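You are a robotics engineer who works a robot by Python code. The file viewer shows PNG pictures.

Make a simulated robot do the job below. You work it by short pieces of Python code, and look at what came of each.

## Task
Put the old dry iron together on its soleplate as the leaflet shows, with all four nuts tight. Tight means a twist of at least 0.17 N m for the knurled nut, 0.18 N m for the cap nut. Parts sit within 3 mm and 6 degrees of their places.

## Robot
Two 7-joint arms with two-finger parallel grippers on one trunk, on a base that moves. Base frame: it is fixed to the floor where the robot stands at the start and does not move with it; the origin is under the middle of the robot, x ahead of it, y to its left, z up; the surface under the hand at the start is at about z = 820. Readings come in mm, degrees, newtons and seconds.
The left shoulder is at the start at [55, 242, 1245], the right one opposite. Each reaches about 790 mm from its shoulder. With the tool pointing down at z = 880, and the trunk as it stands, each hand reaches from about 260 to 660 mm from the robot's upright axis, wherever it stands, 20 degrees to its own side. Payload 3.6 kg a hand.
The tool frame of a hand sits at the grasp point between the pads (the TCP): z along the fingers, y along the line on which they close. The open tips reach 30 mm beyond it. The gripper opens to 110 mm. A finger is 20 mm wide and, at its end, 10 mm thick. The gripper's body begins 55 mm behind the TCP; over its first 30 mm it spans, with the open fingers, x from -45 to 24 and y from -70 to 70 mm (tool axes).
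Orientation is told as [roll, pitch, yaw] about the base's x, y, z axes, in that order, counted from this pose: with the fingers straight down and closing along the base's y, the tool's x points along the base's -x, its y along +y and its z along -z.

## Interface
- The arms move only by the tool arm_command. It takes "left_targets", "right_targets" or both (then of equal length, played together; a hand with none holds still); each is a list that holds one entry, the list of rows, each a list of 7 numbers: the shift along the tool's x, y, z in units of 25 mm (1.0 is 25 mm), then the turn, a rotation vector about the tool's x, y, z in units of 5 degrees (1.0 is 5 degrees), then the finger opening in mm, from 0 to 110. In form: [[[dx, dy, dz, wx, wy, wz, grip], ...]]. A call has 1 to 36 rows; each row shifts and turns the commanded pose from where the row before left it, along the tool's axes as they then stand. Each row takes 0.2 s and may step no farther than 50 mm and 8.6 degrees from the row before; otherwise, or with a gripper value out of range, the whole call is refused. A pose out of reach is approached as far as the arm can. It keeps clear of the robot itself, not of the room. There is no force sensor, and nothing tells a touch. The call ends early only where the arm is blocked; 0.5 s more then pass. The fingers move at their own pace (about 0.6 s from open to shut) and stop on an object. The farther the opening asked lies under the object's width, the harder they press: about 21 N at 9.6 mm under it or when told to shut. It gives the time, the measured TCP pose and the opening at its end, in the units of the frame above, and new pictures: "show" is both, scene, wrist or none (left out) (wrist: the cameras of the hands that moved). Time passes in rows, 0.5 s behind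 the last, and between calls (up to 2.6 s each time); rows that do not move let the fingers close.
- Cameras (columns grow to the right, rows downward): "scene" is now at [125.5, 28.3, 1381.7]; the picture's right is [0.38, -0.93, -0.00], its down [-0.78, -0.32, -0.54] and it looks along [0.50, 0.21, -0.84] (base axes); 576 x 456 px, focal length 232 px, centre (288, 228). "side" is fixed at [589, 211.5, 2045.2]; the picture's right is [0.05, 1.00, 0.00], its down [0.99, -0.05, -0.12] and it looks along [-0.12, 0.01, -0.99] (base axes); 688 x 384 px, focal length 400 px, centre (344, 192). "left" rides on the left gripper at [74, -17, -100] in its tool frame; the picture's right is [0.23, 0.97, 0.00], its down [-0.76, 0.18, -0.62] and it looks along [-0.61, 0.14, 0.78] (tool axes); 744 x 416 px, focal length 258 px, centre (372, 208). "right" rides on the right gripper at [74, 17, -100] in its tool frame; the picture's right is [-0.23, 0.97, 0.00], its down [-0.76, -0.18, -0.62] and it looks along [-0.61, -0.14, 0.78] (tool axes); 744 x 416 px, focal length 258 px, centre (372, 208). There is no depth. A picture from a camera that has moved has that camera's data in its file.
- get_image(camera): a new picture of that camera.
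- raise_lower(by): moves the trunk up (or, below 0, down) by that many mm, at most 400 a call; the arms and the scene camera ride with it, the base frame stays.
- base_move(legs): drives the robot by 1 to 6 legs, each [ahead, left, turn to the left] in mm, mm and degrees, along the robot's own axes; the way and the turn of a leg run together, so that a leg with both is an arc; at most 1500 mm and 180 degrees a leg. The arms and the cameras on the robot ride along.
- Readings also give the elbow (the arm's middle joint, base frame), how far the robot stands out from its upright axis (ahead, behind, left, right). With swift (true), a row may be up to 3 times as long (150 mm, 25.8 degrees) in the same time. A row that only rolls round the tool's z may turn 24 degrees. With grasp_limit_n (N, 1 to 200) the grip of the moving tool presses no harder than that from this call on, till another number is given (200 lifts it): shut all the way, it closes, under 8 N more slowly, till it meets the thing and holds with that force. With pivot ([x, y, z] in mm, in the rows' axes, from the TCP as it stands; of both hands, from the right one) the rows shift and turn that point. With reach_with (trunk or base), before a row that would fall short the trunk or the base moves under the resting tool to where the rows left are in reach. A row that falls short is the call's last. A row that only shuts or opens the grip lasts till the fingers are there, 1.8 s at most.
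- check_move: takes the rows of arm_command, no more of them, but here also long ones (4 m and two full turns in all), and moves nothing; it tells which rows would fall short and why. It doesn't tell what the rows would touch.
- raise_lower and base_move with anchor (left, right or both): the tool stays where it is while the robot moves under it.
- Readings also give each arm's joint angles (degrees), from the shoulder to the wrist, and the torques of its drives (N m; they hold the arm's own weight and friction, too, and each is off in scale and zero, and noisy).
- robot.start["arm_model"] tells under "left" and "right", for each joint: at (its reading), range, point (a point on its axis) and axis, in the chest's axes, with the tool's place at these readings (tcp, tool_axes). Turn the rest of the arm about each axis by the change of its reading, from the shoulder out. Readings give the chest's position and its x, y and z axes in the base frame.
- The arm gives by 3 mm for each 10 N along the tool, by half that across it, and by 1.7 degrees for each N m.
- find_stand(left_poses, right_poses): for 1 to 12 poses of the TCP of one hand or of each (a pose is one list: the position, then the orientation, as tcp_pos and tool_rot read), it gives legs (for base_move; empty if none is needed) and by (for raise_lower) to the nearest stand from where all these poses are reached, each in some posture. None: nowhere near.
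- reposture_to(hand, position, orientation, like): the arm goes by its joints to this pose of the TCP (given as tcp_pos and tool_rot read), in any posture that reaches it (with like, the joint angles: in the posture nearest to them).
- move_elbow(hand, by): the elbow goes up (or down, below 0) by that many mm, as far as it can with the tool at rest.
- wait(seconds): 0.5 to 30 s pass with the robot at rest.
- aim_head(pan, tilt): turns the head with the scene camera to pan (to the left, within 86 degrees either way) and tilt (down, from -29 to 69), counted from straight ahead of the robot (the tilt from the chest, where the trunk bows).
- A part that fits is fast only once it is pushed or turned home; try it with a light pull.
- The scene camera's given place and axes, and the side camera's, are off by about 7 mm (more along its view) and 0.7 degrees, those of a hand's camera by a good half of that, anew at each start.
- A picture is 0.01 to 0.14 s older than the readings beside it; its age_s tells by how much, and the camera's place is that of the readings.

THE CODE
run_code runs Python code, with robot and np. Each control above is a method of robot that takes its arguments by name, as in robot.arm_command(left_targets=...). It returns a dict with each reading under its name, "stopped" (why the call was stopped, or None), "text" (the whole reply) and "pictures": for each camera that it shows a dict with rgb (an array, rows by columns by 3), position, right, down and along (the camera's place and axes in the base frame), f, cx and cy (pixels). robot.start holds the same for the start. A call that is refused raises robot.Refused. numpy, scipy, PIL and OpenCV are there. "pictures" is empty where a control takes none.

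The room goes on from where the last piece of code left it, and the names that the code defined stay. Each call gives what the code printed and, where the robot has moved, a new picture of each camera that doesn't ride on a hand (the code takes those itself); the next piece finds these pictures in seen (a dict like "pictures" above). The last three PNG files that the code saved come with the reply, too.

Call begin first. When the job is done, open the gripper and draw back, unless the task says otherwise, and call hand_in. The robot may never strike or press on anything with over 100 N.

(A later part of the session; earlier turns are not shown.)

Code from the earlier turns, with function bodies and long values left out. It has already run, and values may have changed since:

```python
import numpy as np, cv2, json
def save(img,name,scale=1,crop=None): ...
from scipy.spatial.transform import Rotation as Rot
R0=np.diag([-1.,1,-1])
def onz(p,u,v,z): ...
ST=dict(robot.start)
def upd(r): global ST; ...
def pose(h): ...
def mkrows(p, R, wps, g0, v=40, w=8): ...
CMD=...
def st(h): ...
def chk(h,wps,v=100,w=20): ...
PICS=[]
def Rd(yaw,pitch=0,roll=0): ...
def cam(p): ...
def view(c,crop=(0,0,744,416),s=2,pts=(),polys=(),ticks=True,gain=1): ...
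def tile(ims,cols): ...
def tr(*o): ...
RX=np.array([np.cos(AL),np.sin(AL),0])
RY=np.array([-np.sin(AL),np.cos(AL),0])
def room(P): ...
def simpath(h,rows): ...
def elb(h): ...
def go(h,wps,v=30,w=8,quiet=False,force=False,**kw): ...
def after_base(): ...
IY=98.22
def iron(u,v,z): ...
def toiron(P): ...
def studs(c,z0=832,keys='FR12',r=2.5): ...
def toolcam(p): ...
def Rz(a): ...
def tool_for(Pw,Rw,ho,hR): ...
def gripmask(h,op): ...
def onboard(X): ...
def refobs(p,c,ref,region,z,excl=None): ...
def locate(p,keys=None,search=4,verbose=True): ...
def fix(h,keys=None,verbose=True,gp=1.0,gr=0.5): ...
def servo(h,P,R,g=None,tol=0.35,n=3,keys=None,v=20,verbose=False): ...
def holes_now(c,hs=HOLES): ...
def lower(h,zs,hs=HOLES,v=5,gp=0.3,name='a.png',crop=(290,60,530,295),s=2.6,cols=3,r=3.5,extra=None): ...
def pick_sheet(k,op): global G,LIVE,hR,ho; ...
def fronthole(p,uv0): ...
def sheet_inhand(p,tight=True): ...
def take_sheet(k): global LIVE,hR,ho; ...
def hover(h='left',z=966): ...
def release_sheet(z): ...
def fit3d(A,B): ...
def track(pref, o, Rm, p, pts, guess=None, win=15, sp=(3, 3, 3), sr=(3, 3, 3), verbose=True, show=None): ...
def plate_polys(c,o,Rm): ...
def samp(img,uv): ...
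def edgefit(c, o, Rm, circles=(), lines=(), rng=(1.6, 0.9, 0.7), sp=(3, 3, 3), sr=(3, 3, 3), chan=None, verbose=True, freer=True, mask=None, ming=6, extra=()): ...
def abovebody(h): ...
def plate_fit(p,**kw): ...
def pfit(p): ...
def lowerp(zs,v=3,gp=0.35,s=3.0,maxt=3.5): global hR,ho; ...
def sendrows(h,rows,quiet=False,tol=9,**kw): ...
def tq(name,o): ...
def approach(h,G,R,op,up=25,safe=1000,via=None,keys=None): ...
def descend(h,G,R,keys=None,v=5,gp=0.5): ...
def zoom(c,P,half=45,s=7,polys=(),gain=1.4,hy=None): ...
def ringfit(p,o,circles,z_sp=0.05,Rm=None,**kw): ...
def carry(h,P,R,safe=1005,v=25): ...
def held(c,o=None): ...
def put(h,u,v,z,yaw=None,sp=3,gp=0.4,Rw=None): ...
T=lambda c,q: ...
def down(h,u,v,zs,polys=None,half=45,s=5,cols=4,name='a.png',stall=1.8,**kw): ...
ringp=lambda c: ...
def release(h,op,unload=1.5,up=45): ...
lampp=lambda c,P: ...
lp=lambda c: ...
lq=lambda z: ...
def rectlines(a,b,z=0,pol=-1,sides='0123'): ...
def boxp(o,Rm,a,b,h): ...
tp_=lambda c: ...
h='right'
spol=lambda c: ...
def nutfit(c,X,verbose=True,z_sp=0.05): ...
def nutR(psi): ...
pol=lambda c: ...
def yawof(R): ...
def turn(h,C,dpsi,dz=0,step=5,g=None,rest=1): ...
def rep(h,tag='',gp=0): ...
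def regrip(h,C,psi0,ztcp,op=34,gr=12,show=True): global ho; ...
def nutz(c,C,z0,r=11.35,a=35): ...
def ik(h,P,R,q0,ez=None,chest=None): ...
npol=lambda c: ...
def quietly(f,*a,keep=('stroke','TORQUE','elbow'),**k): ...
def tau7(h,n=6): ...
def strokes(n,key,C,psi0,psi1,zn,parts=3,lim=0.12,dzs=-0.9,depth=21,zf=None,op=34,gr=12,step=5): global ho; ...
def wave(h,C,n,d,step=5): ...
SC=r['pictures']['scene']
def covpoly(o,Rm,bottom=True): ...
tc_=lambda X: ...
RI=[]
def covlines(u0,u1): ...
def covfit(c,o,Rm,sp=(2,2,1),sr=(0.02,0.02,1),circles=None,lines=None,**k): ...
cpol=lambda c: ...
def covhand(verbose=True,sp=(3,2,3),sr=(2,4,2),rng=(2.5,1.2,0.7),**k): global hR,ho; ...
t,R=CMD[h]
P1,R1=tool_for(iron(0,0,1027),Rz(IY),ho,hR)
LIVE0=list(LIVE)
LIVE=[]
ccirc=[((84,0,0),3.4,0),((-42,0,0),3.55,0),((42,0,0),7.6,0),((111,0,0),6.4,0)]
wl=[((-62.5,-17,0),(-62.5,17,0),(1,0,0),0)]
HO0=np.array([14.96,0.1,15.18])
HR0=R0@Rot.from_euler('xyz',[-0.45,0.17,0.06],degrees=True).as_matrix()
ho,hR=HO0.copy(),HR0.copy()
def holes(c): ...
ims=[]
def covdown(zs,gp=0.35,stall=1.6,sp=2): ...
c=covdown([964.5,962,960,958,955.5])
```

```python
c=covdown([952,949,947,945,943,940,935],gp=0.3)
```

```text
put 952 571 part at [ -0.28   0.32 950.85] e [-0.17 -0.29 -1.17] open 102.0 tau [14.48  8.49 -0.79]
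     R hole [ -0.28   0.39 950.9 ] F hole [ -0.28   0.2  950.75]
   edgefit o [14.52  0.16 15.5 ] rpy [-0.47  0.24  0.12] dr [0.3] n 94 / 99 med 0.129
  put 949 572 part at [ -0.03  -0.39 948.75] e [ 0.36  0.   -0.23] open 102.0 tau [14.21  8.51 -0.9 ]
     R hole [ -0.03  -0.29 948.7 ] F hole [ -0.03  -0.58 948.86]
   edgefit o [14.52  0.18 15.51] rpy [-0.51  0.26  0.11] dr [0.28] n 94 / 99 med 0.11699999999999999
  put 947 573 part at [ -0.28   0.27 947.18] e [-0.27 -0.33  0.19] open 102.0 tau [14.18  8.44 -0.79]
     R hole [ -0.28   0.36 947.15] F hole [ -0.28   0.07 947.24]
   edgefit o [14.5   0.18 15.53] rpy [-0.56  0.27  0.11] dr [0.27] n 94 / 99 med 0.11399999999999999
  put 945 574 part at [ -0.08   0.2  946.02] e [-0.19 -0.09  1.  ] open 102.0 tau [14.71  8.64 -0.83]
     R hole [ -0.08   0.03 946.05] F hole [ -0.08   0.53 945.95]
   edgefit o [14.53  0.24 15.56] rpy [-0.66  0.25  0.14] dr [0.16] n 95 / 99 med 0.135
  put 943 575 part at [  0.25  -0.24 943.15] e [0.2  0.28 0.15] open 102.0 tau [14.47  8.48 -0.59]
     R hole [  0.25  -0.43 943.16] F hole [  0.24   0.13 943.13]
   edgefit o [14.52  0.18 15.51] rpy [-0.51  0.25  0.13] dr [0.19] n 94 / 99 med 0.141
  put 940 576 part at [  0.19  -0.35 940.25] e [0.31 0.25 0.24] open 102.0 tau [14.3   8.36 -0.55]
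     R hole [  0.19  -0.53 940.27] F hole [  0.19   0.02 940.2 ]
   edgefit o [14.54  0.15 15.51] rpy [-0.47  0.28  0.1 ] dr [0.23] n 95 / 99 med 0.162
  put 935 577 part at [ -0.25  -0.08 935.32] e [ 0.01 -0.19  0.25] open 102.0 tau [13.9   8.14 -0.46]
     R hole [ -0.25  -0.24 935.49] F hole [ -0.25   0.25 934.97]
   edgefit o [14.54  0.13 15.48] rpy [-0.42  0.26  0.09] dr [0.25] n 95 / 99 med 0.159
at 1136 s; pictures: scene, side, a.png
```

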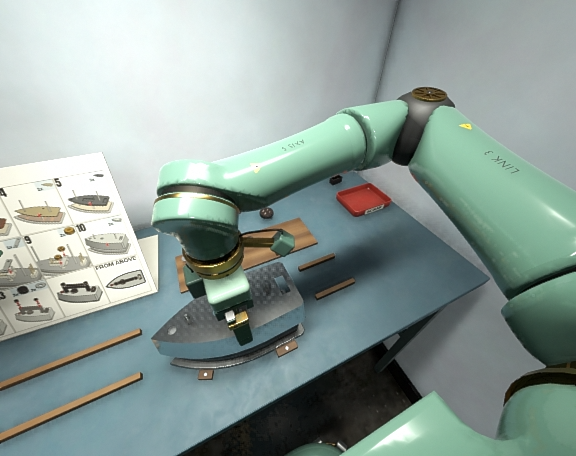

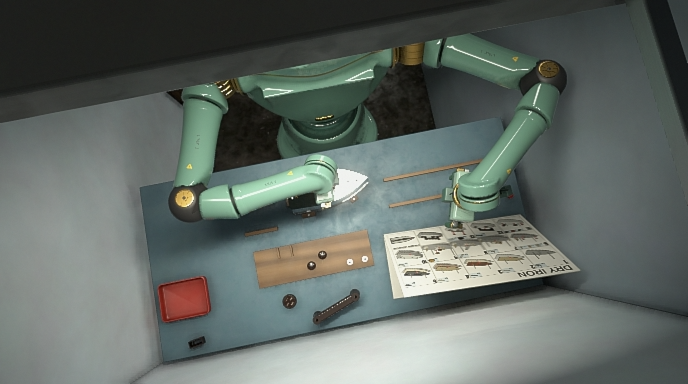

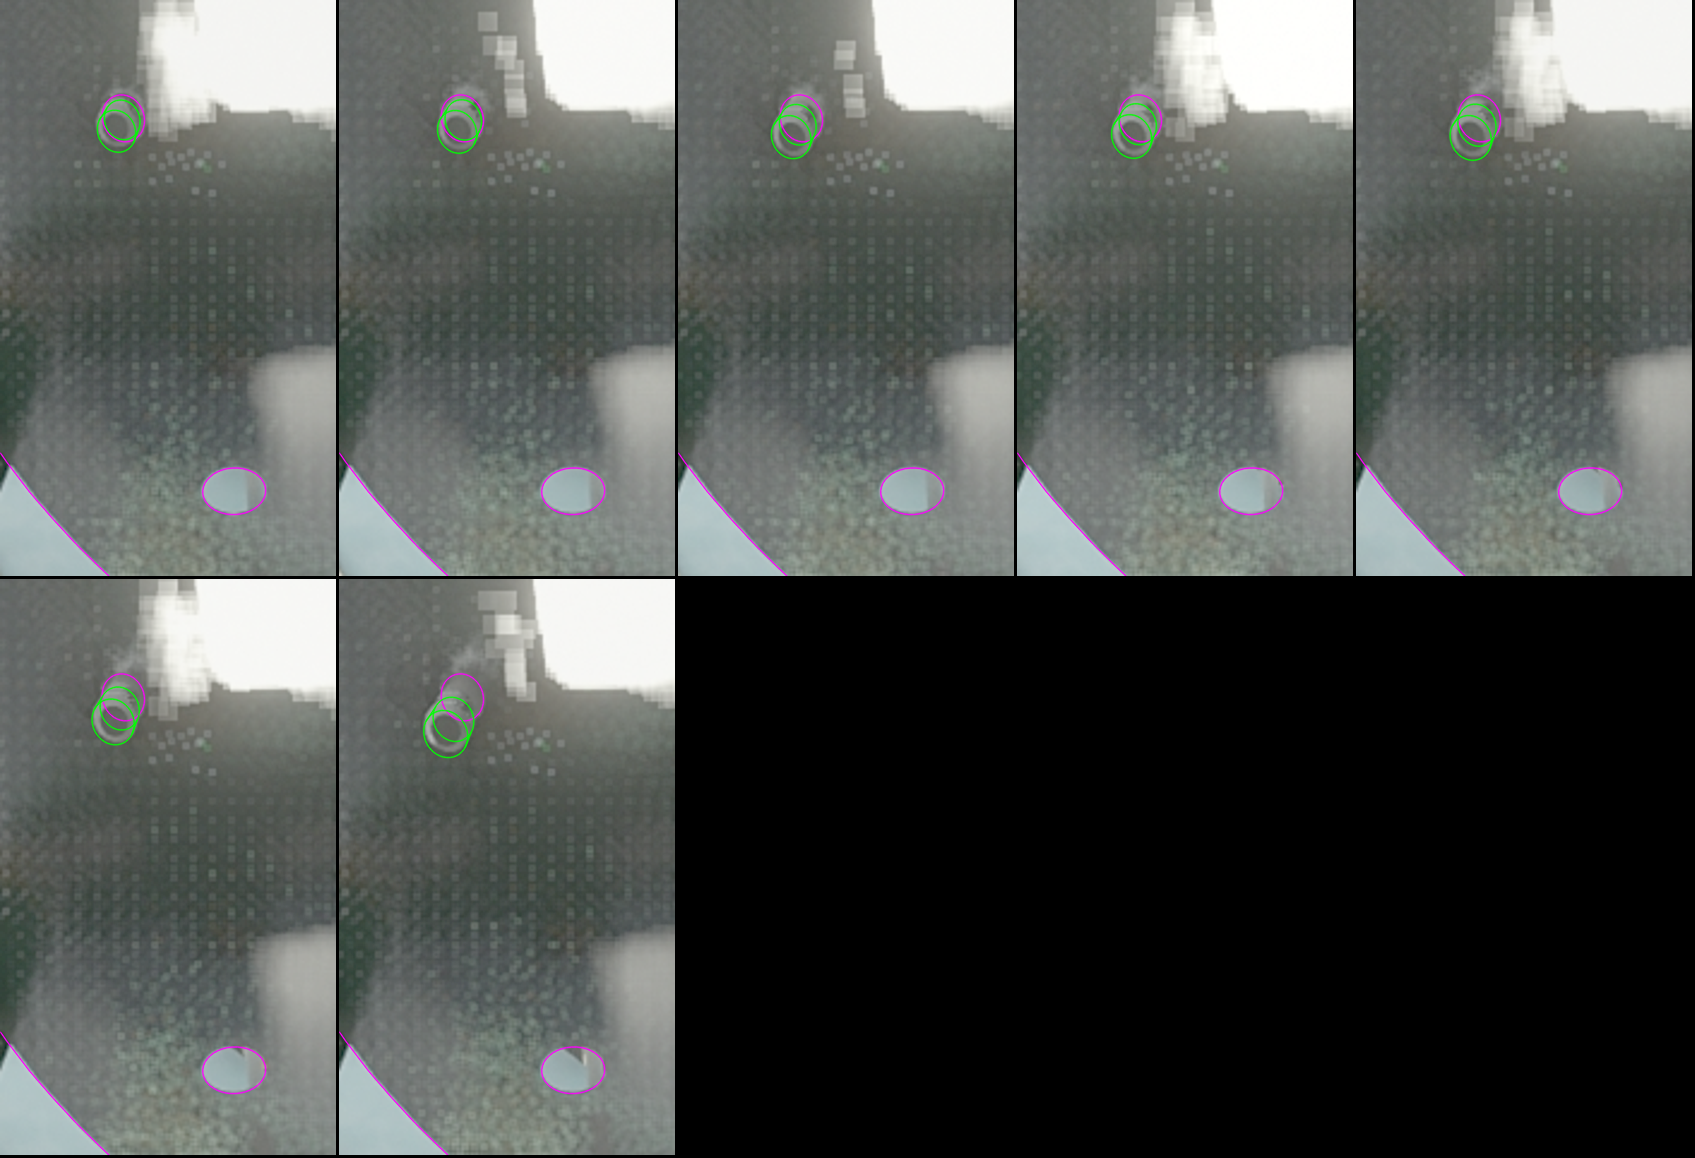

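```python
c=covdown([928,920,912,905,900,897,893.5,890,887.5,885.5,884,882.7,881.5],gp=0.3,sp=3,stall=1.5)
```

```text
put 928 578 part at [ -0.33  -0.62 928.11] e [ 0.57 -0.2   0.05] open 102.0 tau [14.16  8.34 -0.58]
     R hole [ -0.33  -0.77 928.27] F hole [ -0.34  -0.34 927.78]
   edgefit o [14.5   0.12 15.51] rpy [-0.38  0.35  0.06] dr [0.32] n 95 / 99 med 0.144
  put 920 579 part at [ -0.36  -0.26 920.09] e [ 0.34 -0.37  0.15] open 102.0 tau [14.56  8.12 -0.7 ]
     R hole [ -0.36  -0.01 919.93] F hole [ -0.36  -0.77 920.42]
   edgefit o [14.56  0.16 15.5 ] rpy [-0.47  0.28  0.09] dr [0.26] n 94 / 99 med 0.141
  put 912 580 part at [ -0.04  -0.25 911.26] e [ 0.26 -0.02 -0.73] open 102.0 tau [14.2   8.4  -0.45]
     R hole [ -0.04  -0.07 911.23] F hole [ -0.05  -0.62 911.31]
   edgefit o [14.53  0.17 15.5 ] rpy [-0.5   0.27  0.1 ] dr [0.29] n 94 / 99 med 0.111
  put 905 581 part at [  0.27   0.43 905.14] e [-0.45  0.21  0.14] open 102.0 tau [14.31  8.54  0.07]
     R hole [  0.28   0.63 905.14] F hole [  0.27   0.04 905.14]
   edgefit o [14.52  0.08 15.41] rpy [-0.24  0.22  0.1 ] dr [0.33] n 95 / 99 med 0.10200000000000001
  put 900 582 part at [  0.46  -0.27 900.14] e [0.12 0.47 0.15] open 102.0 tau [14.33  8.52 -0.24]
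     R hole [  0.46  -0.44 900.1 ] F hole [  0.46   0.07 900.22]
   edgefit o [14.55  0.1  15.43] rpy [-0.3   0.22  0.13] dr [0.28] n 94 / 99 med 0.10200000000000001
  put 897 583 part at [ -0.79   0.03 897.01] e [-0.01 -0.85  0.06] open 102.0 tau [14.07  8.5  -0.06]
     R hole [ -0.79  -0.15 896.87] F hole [ -0.79   0.38 897.3 ]
   edgefit o [14.53  0.13 15.42] rpy [-0.35  0.25  0.12] dr [0.34] n 95 / 99 med 0.129
  put 893.5 584 part at [ -0.46  -0.52 893.09] e [ 0.73 -0.35 -0.42] open 102.0 tau [13.9   8.27  0.15]
     R hole [ -0.46  -0.54 893.13] F hole [ -0.46  -0.49 893.02]
   edgefit o [14.57  0.12 15.44] rpy [-0.35  0.27  0.09] dr [0.27] n 94 / 99 med 0.138
  put 890 585 part at [ -0.01   0.39 889.49] e [-0.27 -0.06 -0.51] open 102.0 tau [14.41  8.42  0.01]
     R hole [ -0.01   0.38 889.48] F hole [ -0.01   0.39 889.5 ]
   edgefit o [14.54  0.1  15.46] rpy [-0.33  0.29  0.1 ] dr [0.13] n 94 / 99 med 0.147
  put 887.5 586 part at [  0.31   0.27 887.43] e [-0.32  0.34 -0.14] open 102.0 tau [14.32  8.46  0.15]
     R hole [  0.31   0.26 887.64] F hole [  0.31   0.3  887.02]
   edgefit o [14.53  0.12 15.49] rpy [-0.39  0.37  0.06] dr [0.19] n 94 / 99 med 0.135
  put 885.5 587 part at [  0.57  -0.16 885.41] e [ 0.07  0.53 -0.03] open 102.0 tau [14.04  8.54  0.35]
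     R hole [  0.57  -0.13 885.26] F hole [  0.57  -0.22 885.73]
   edgefit o [14.54  0.1  15.43] rpy [-0.3   0.25  0.11] dr [0.22] n 95 / 99 med 0.129
  put 884 588 part at [  0.13   0.11 884.09] e [-0.14  0.06  0.15] open 102.0 tau [14.55  8.08  0.11]
     R hole [  0.13   0.14 883.94] F hole [  0.13   0.05 884.4 ]
   edgefit o [14.54  0.11 15.45] rpy [-0.34  0.3   0.1 ] dr [0.22] n 95 / 99 med 0.135
  put 882.7 589 part at [  0.17   0.78 884.01] e [-0.84  0.01  1.34] open 102.0 tau [13.24  7.39  0.18]
     R hole [  0.17   0.83 883.9 ] F hole [  0.17   0.7  884.21]
   edgefit o [14.52  0.11 15.47] rpy [-0.35  0.33  0.08] dr [0.19] n 95 / 99 med 0.129
  put 881.5 590 part at [ -0.04   0.4  883.49] e [-0.47 -0.04  1.93] open 102.0 tau [12.79  6.02 -0.29]
     R hole [ -0.04   0.37 883.68] F hole [ -0.04   0.44 883.11]
   edgefit o [14.67  0.09 15.46] rpy [-0.26 -0.17  0.11] dr [0.28] n 95 / 99 med 0.138
STALL/TILT
at 1147 s; pictures: scene, side, a.png
```

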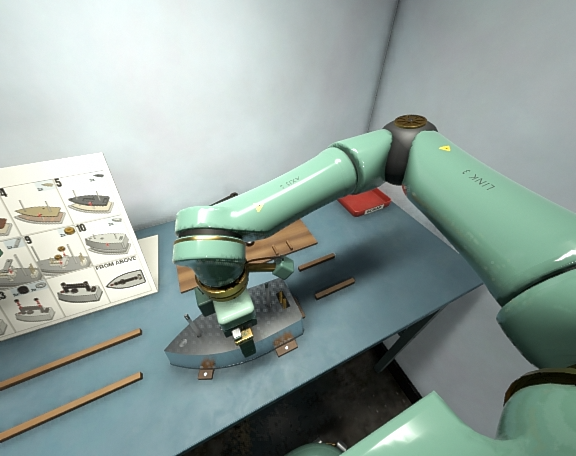

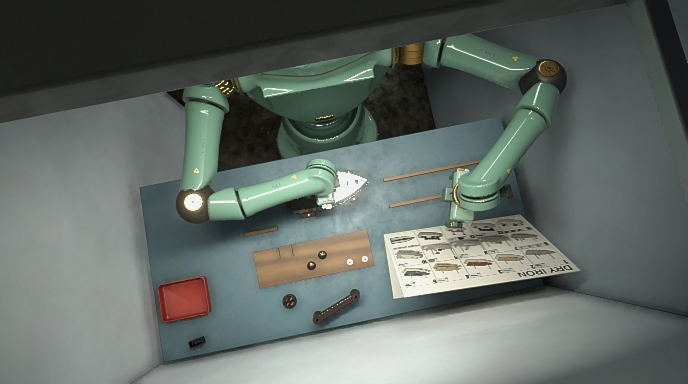

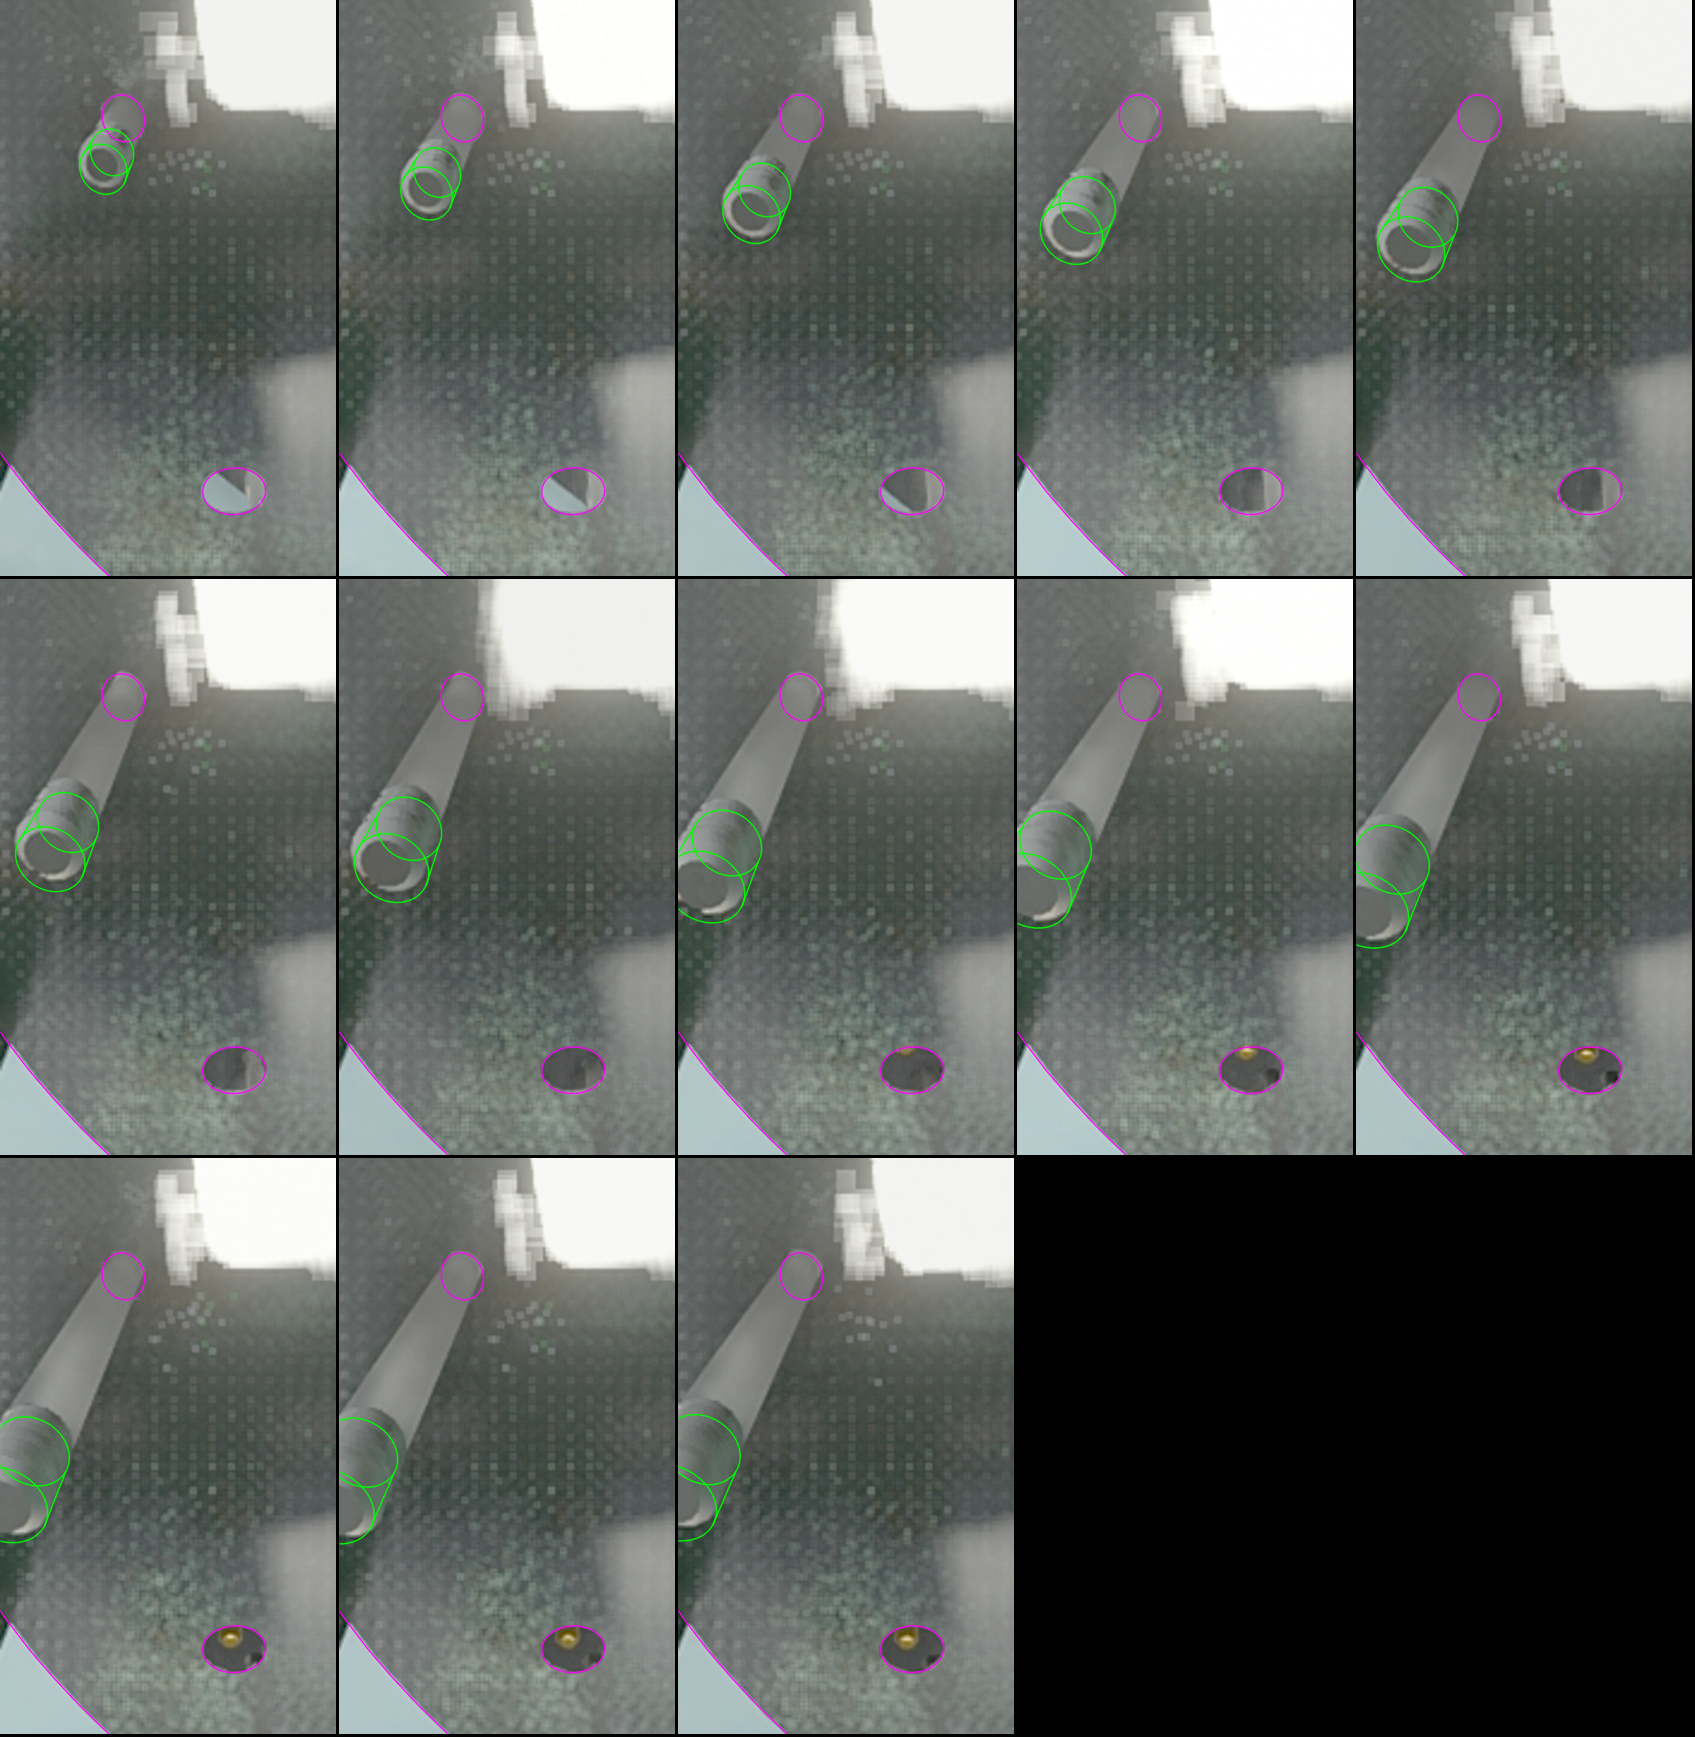

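```python
c=release(h,110,unload=1.5,up=60)
t,R=CMD[h]; go(h,[(t+[0,0,50],None,110,15),(None,None,110)],quiet=True); c=fix(h,gp=0.7)
o,Rm=covfit(c,iron(0,0,883.7),Rz(IY),sr=(0.5,0.5,1)); print(toiron(o))
i1=view(c,(200,0,560,280),2.6,polys=covpoly(iron(0,0,883.7),Rz(IY)),gain=1.5)
ims=[i1,view(cam(540),(510,110,580,180),10,gain=2.2)]
save(tile(ims,2),'a.png')
ims=[view(cam(542),(495,0,565,70),9,gain=2.2),view(cam(541),(460,180,530,250),9,gain=2.2),view(SC,(315,160,355,200),15,gain=2.2)]
save(tile(ims,3),'b.png')
```

```text
grip 110 -> 110.0
  pic 592 feats [] 21 corr [-0.1   0.03 -0.32  0.    0.01 -0.01] med 0.06 | tool [ 431.31  153.27 1006.05] [ 0.77 -0.05 98.27] vs cmd [-0.42 -0.01 -0.5 ]
   edgefit o [432.43 137.89 884.2 ] rpy [ 0.58 -0.07 98.42] dr [ 0.26  0.02 -0.03  0.04] n 127 / 147 med 0.156
[ -0.4    0.48 884.2 ]
at 1151 s; pictures: scene, side, a.png, b.png
```

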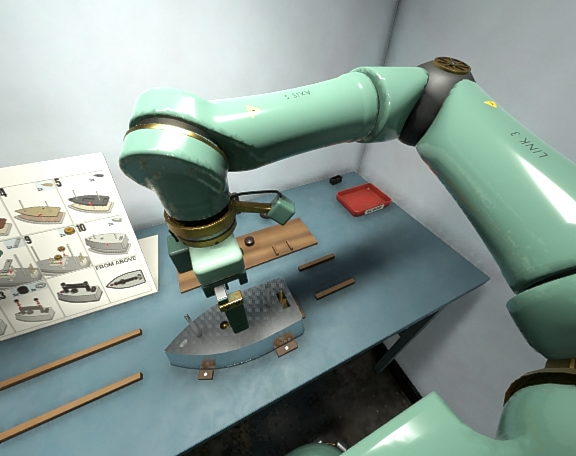

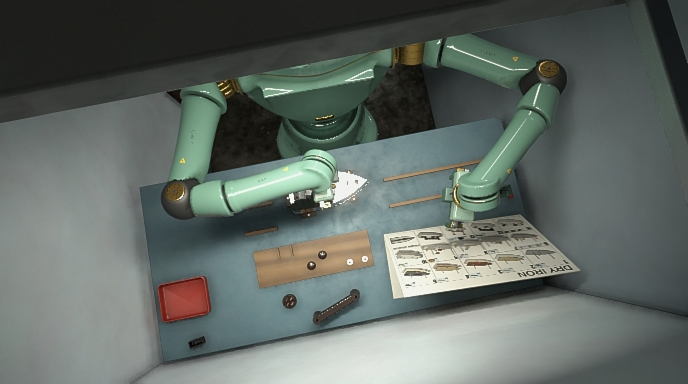

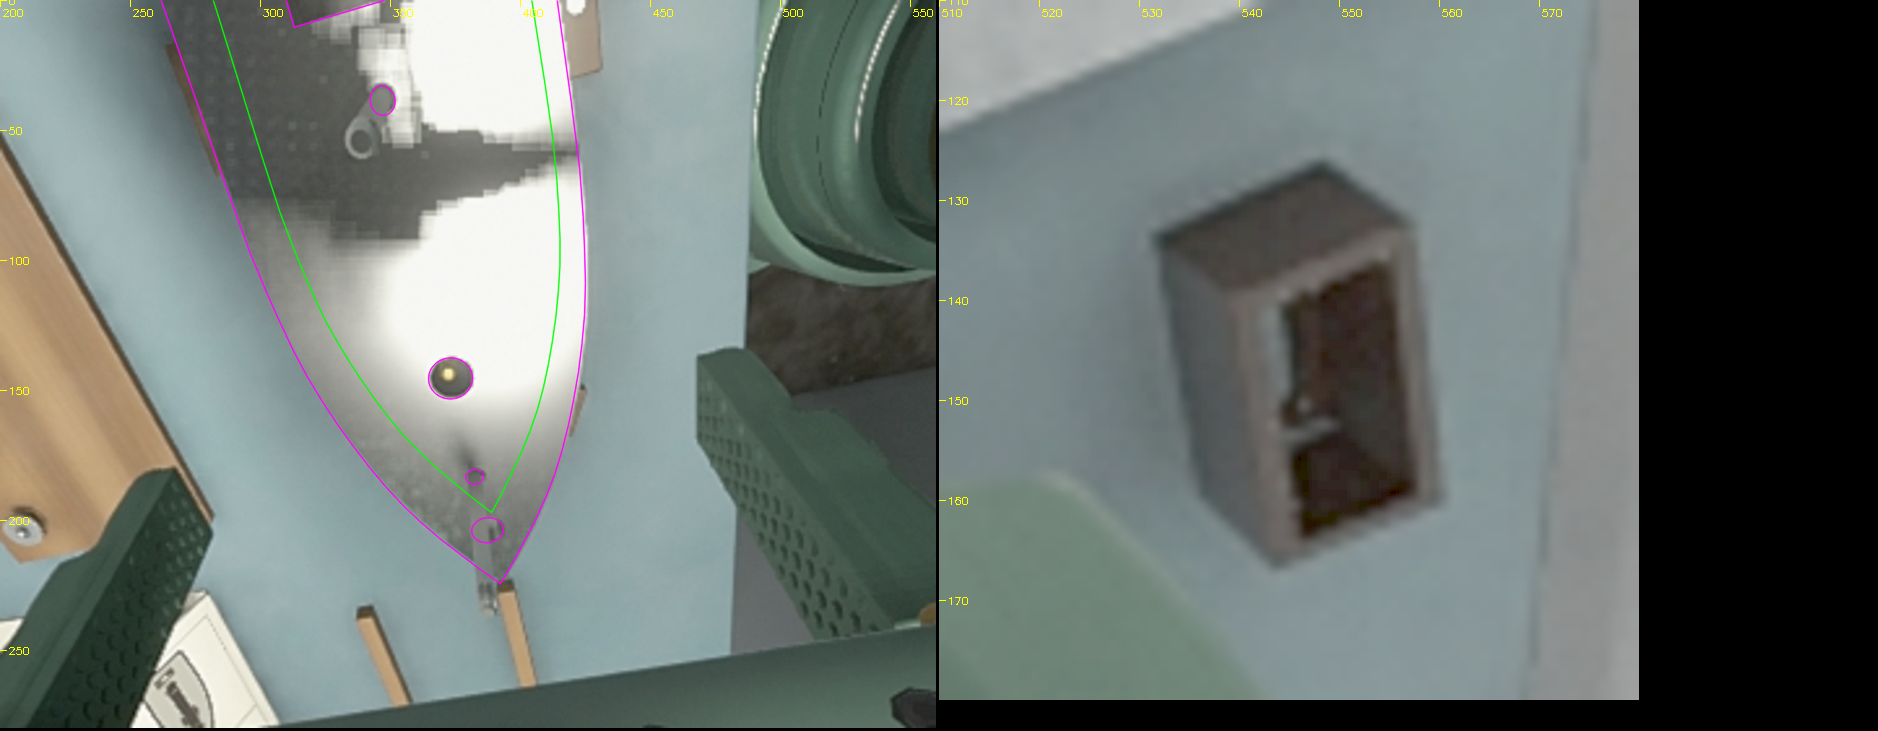

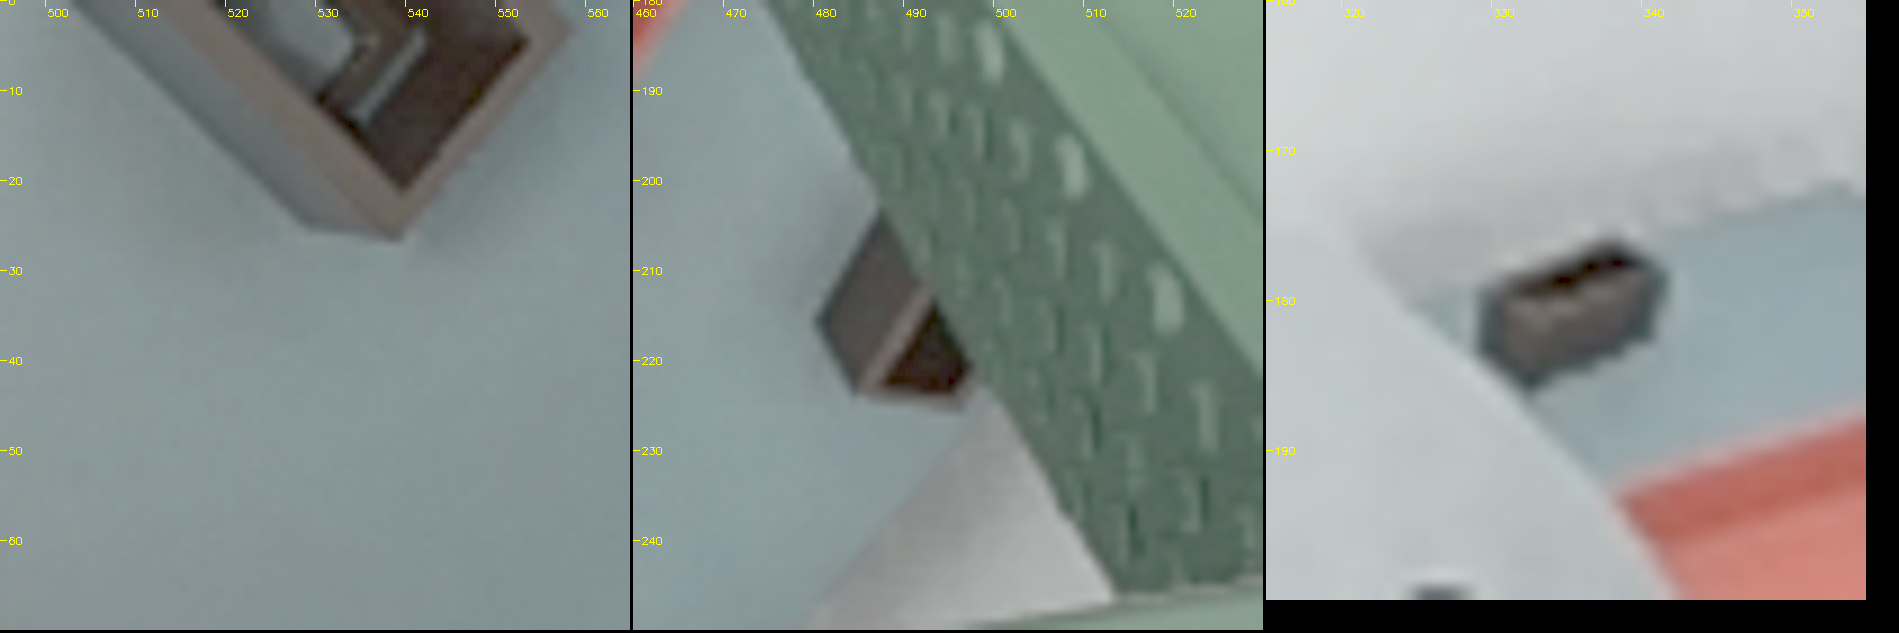

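```python
LIVE=LIVE0
g1=tr((540,543.6,167),(542,539.4,26.6),(541,484.8,223.8)); g2=tr((540,560.6,160.3),(542,558.8,3.7),(541,496.5,225.6))
gb=tr((540,535.8,159.5),(542,528.7,25),(541,480,215.8))
zg=(g1[2]+g2[2])/2
g3=onz(cam(540),557.3,132.5,zg); g4=onz(cam(540),538.6,139,zg); print(g3,g4,np.linalg.norm(g1-g2),np.linalg.norm(g1-g4))
Gc=(g1+g2+g3+g4)/4; d=(g4+g3-g1-g2); gy=np.degrees(np.arctan2(d[1],d[0])); print(Gc,room(Gc),gy)
for yw in (gy-90,gy-180,gy-270):
    print(yw,robot.find_stand(right_poses=[[*map(float,Gc+[0,0,18]),0,0,float((yw+180)%360-180)],[*map(float,Gc+[0,0,100]),0,0,float((yw+180)%360-180)]])['text'])
print(ST['stands out'],ST['robot x, y, heading'])
```

```text
[ 853.36 -262.83  843.56] res 0.4
[ 872.26 -258.09  843.02] res 0.2
[ 853.1  -262.89  824.37] res 0.5
[ 860.38 -218.32  843.29] [ 840.73 -221.78  843.29] 19.492746007022536 42.95340070340768
[ 856.68 -240.25  843.29] [ 813.66 -359.99  843.29] 106.86661255832564
16.86661255832564 legs: [[75.0, -225.0, 0.0], [0.0, 0.0, 30.0]]
by: 0.0
-73.13338744167436 legs: [[75.0, -225.0, 0.0], [0.0, 0.0, 30.0]]
by: 0.0
-163.13338744167436 legs: [[75.0, -225.0, 0.0], [0.0, 0.0, 30.0]]
by: 0.0
[561.0, 315.0, 547.0, 381.0] [50.8, 141.7, 7.7]
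at 1151 s; pictures: scene, side
```

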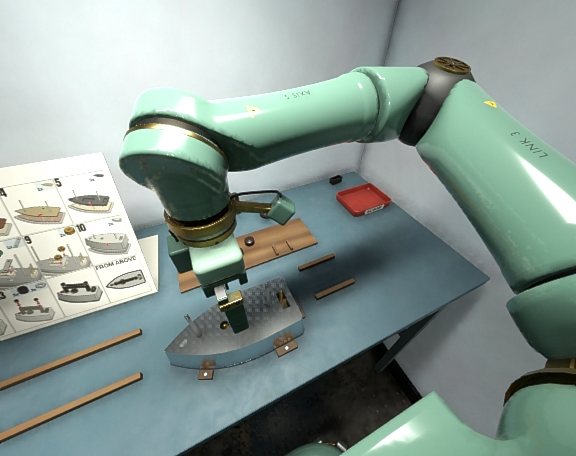

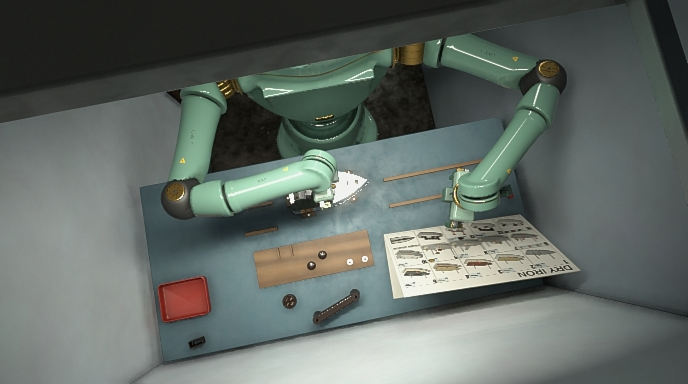

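```python
REFS=[]
def tipgrip(X,R): return np.array(X,float)-R[:,2]*30
Rg=Rd(gy-90,-25); fw=Rz(gy-90)[:,0]
G=tipgrip(Gc*[1,1,0]+[0,0,833]+2.5*fw,Rg); print(G)
wps=[(iron(15,0,1020),Rd(IY),60),(np.array([600,-20,1020.]),Rd(65,-10),60),(G+[-50,0,110],Rg,60),(G+[0,0,40],Rg,60),(G,Rg,60)]
r=chk(h,wps,v=40,w=8)
rows,*_=mkrows(*CMD[h],wps,110,30,8); sp=simpath(h,rows)
for s in sp[::4]+[sp[-1]]: print(s[0].round(),s[1].round())
```

```text
[ 846.94 -243.21  860.19]
right hand would fall short: row 18, 19, 20 (row 18: the arm is stretched; short by 10.0 mm and 0.0 degrees; the last pose is in reach with the trunk moved by -200.0 mm; with reach_with the robot looks for a place from which the rows are in reach)
[ 115.   21.  -88.  118. -111.  109.  151.] [ 451. -199. 1203.]
[ 114.   39.  -90.  116. -113.  107.  148.] [ 413. -284. 1189.]
[ 112.   50.  -91.  106. -114.  105.  143.] [ 376. -331. 1175.]
[ 109.   56.  -90.   94. -115.   98.  144.] [ 354. -354. 1159.]
[ 104.   56.  -88.   76. -115.   90.  147.] [ 353. -356. 1143.]
[ 100.   48.  -84.   46. -112.   81.  145.] [ 386. -326. 1130.]
[  91.   41.  -88.   35. -100.   68.  143.] [ 408. -295. 1088.]
[ 91.  31. -88.  14. -93.  69. 130.] [ 435. -248. 1081.]
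at 1151 s; pictures: scene, side
```

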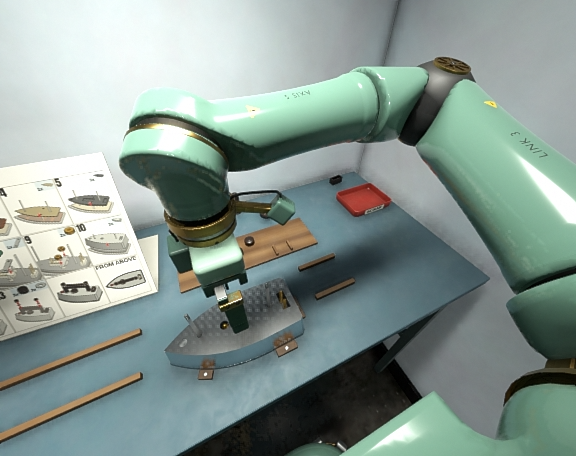

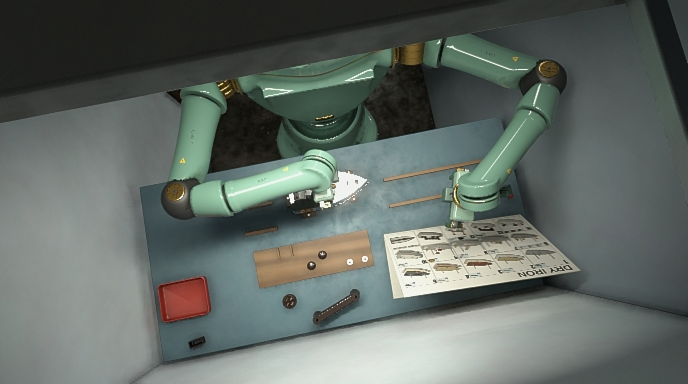

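```python
X=tr((545,585,81),(548,631.5,96),(550,657.7,107.7)); print(room(X))
save(tile([view(cam(545),(450,0,744,200),3,gain=1.8),view(cam(538),(250,150,550,300),3,gain=1.8)],2),'a.png')
print(room([*ST['robot x, y, heading'][:2],0]), room(ST['chest position']))
for pit in(-25,-30,-35):
    Rg=Rd(gy-90,pit); G=tipgrip(Gc*[1,1,0]+[0,0,833]+2.5*fw,Rg)
    q,e,el=ik(h,G,Rg,[91,35,-88,30,-95,70,140],1090); print(pit,q.round(),round(e,1),el.round())
    q,e,el=ik(h,G,Rg,[91,35,-88,30,-95,70,140],1090,chest=np.array(ST['chest position'])+45*RX); print('  base+45',q.round(),round(e,1),el.round())
```

```text
[202.92 161.51 844.6 ] res 3.5
[223.88 130.92 844.6 ]
[ 70.49 133.01   0.  ] [ 140.66  131.28 1136.3 ]
-25 [  97.   25. -174.   13.   -3.   59.  124.] 18.6 [ 439. -241. 1084.]
  base+45 [ 92.  42. -96.  33. -91.  64. 141.] 0.0 [ 451. -298. 1090.]
-30 [  97.   25. -177.   14.    6.   55.  120.] 11.0 [ 437. -245. 1083.]
  base+45 [ 92.  47. -96.  43. -90.  55. 147.] 0.0 [ 431. -322. 1090.]
-35 [  98.   26. -178.   17.   15.   50.  115.] 4.2 [ 435. -250. 1085.]
  base+45 [ 91.  51. -98.  49. -87.  46. 151.] 0.0 [ 415. -337. 1090.]
at 1151 s; pictures: a.png
```

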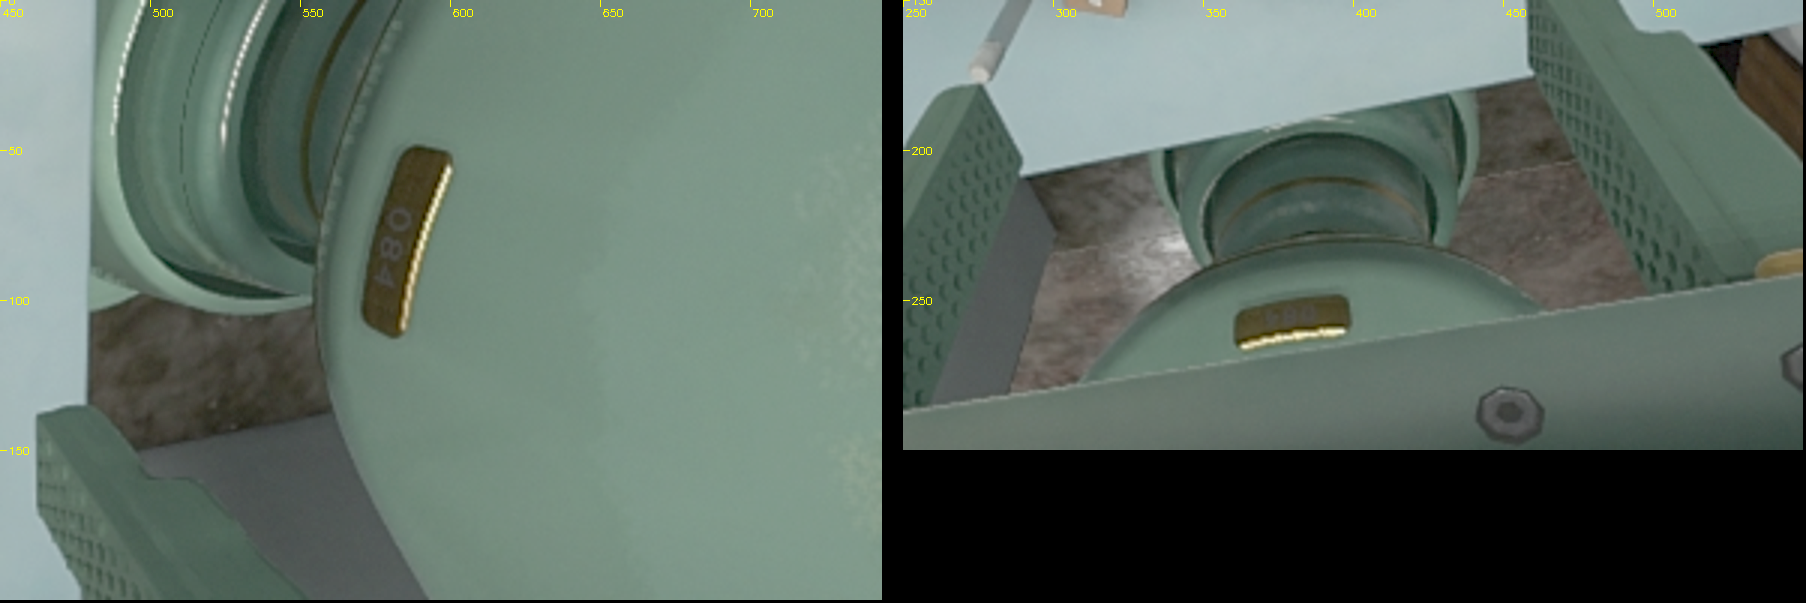

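```python
ch=np.array(ST['chest position']); pl,Rl=pose('left'); ql=ST['left_joint angles']
print(ik('left',pl,Rl,ql,1215,chest=ch+55*RX-40*RY))
t,R=CMD[h]
go(h,[(np.array([500,100,1040.]),Rd(IY),60),(None,None,60)],quiet=True)
r=upd(robot.base_move(legs=[[55,-40,0]],anchor='left')); after_base(); print(r['text'][:300])
```

```text
(array([ 136.52,   64.59, -111.78,  115.61,  145.07, -114.22,  -21.4 ]), np.float64(7.364992598013487e-06), array([ 353.23,  602.23, 1215.  ]))
left t1154.3 pos [ 500.6  481.3 1050.9] rot [  0.1   0.2 -99.9] open 110.3 | err [0. 0. 0.] [0. 0. 0.] | q [ 127   66 -102  116  145 -118  -19] 
[ 356.03  605.01 1203.6 ]
right t1154.3 pos [ 559.7   67.7 1040.6] rot [-0.2 -0.3 98.1] open 60.6 | err [0. 0. 0.] [0. 0. 0.] | q [ 117   32  -92  111 -110  110  134] 
[ 479.13 -290.71 1218.6 ]
[110.6, 106.0, 8.1] [506.0, 307.0, 584.0, 440.0] [178.1, 117.8, 1143.5] None
t: 1154.3
left_tcp_pos: [500.6, 481.3, 1050.9]
left_tool_rot: [0.1, 0.2, -99.9]
left_opening: 110.3
left_joint angles: [127.4, 65.8, -102.3, 115.5, 144.8, -118.5, -18.6]
left_joint torques: [11.78, -3.74, 5.26, -1.25, -0.01, -0.15, -0.15]
left_elbow: [266.1, 649.6, 1203.6]
right_tcp_pos: [559.7, 67.
at 1154 s; pictures: scene, side
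```

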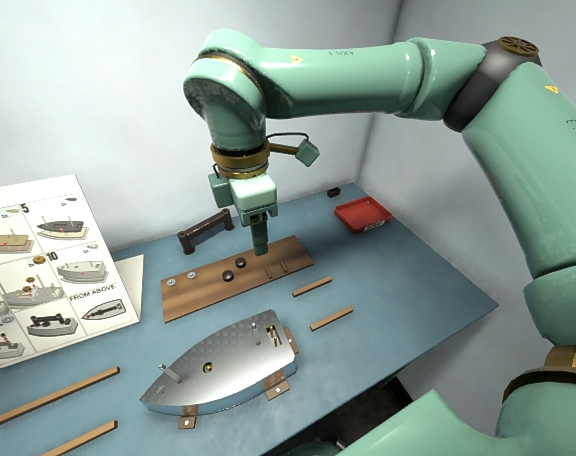

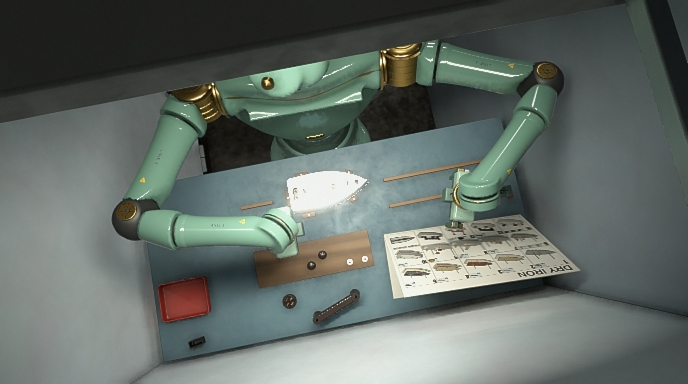

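```python
Rg=Rd(gy-90,-20); G=tipgrip(Gc*[1,1,0]+[0,0,833]+2*fw,Rg)
wps=[(np.array([700,-20,1000.]),Rd(60,-5),60),(np.array([790,-160,960.]),Rd(25,-15),60),(G+[0,0,70],Rg,60),(G+[0,0,35],Rg,60),(G,Rg,60)]
r=chk(h,wps,v=40,w=8)
rows,*_=mkrows(*CMD[h],wps,110,30,8); sp=simpath(h,rows)
for s in sp[::4]+[sp[-1]]: print(s[0].round(),s[1].round())
go(h,wps[:2]+[(None,None,60)],quiet=True); ca=fix(h,gp=0.7); print(elb(h))
go(h,wps[2:3]+[(None,None,60)],quiet=True,v=20); cb=fix(h,gp=0.7); st(h); print(elb(h))
GRm=Rz(gy-90)
ims=[zoom(cc,Gc,45,8,polys=boxp(Gc,GRm,10,21,19),gain=2) for cc in(ca,cb)]
save(tile(ims,2),'a.png'); save(cb['rgb'],'b.png',2)
```

```text
every row is in reach
[ 116.   34.  -93.  109. -112.  109.  135.] [ 475. -303. 1211.]
[ 111.   39.  -95.   94. -115.  106.  142.] [ 465. -328. 1185.]
[ 106.   46.  -92.   83. -118.   98.  152.] [ 445. -358. 1158.]
[ 100.   49.  -89.   68. -118.   88.  158.] [ 435. -370. 1136.]
[  94.   44.  -85.   46. -113.   78.  150.] [ 452. -349. 1112.]
[  88.   42.  -84.   42. -111.   72.  149.] [ 456. -338. 1086.]
  pic 593 feats [] 0 corr [0. 0. 0. 0. 0. 0.] med None | tool [ 789.67 -159.67  958.55] [ -0.07 -14.86  24.9 ] vs cmd [-0.33  0.33 -1.45]
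[ 435.41 -372.61 1136.5 ]
  pic 594 feats [] 0 corr [0. 0. 0. 0. 0. 0.] med None | tool [ 848.18 -242.67  931.88] [  0.1  -19.96  17.04] vs cmd [-0.6  -0.02  0.69]
right t1158.7 pos [ 847.8 -242.6  932.6] rot [  0.1 -19.9  17. ] open 60.6 | err [-0.56  0.06  0.93] [0.02 0.09 0.06] | q [  95   45  -83   47 -116   82  149] 
[ 454.33 -347.86 1117.4 ]
at 1159 s; pictures: scene, side, a.png, b.png
```

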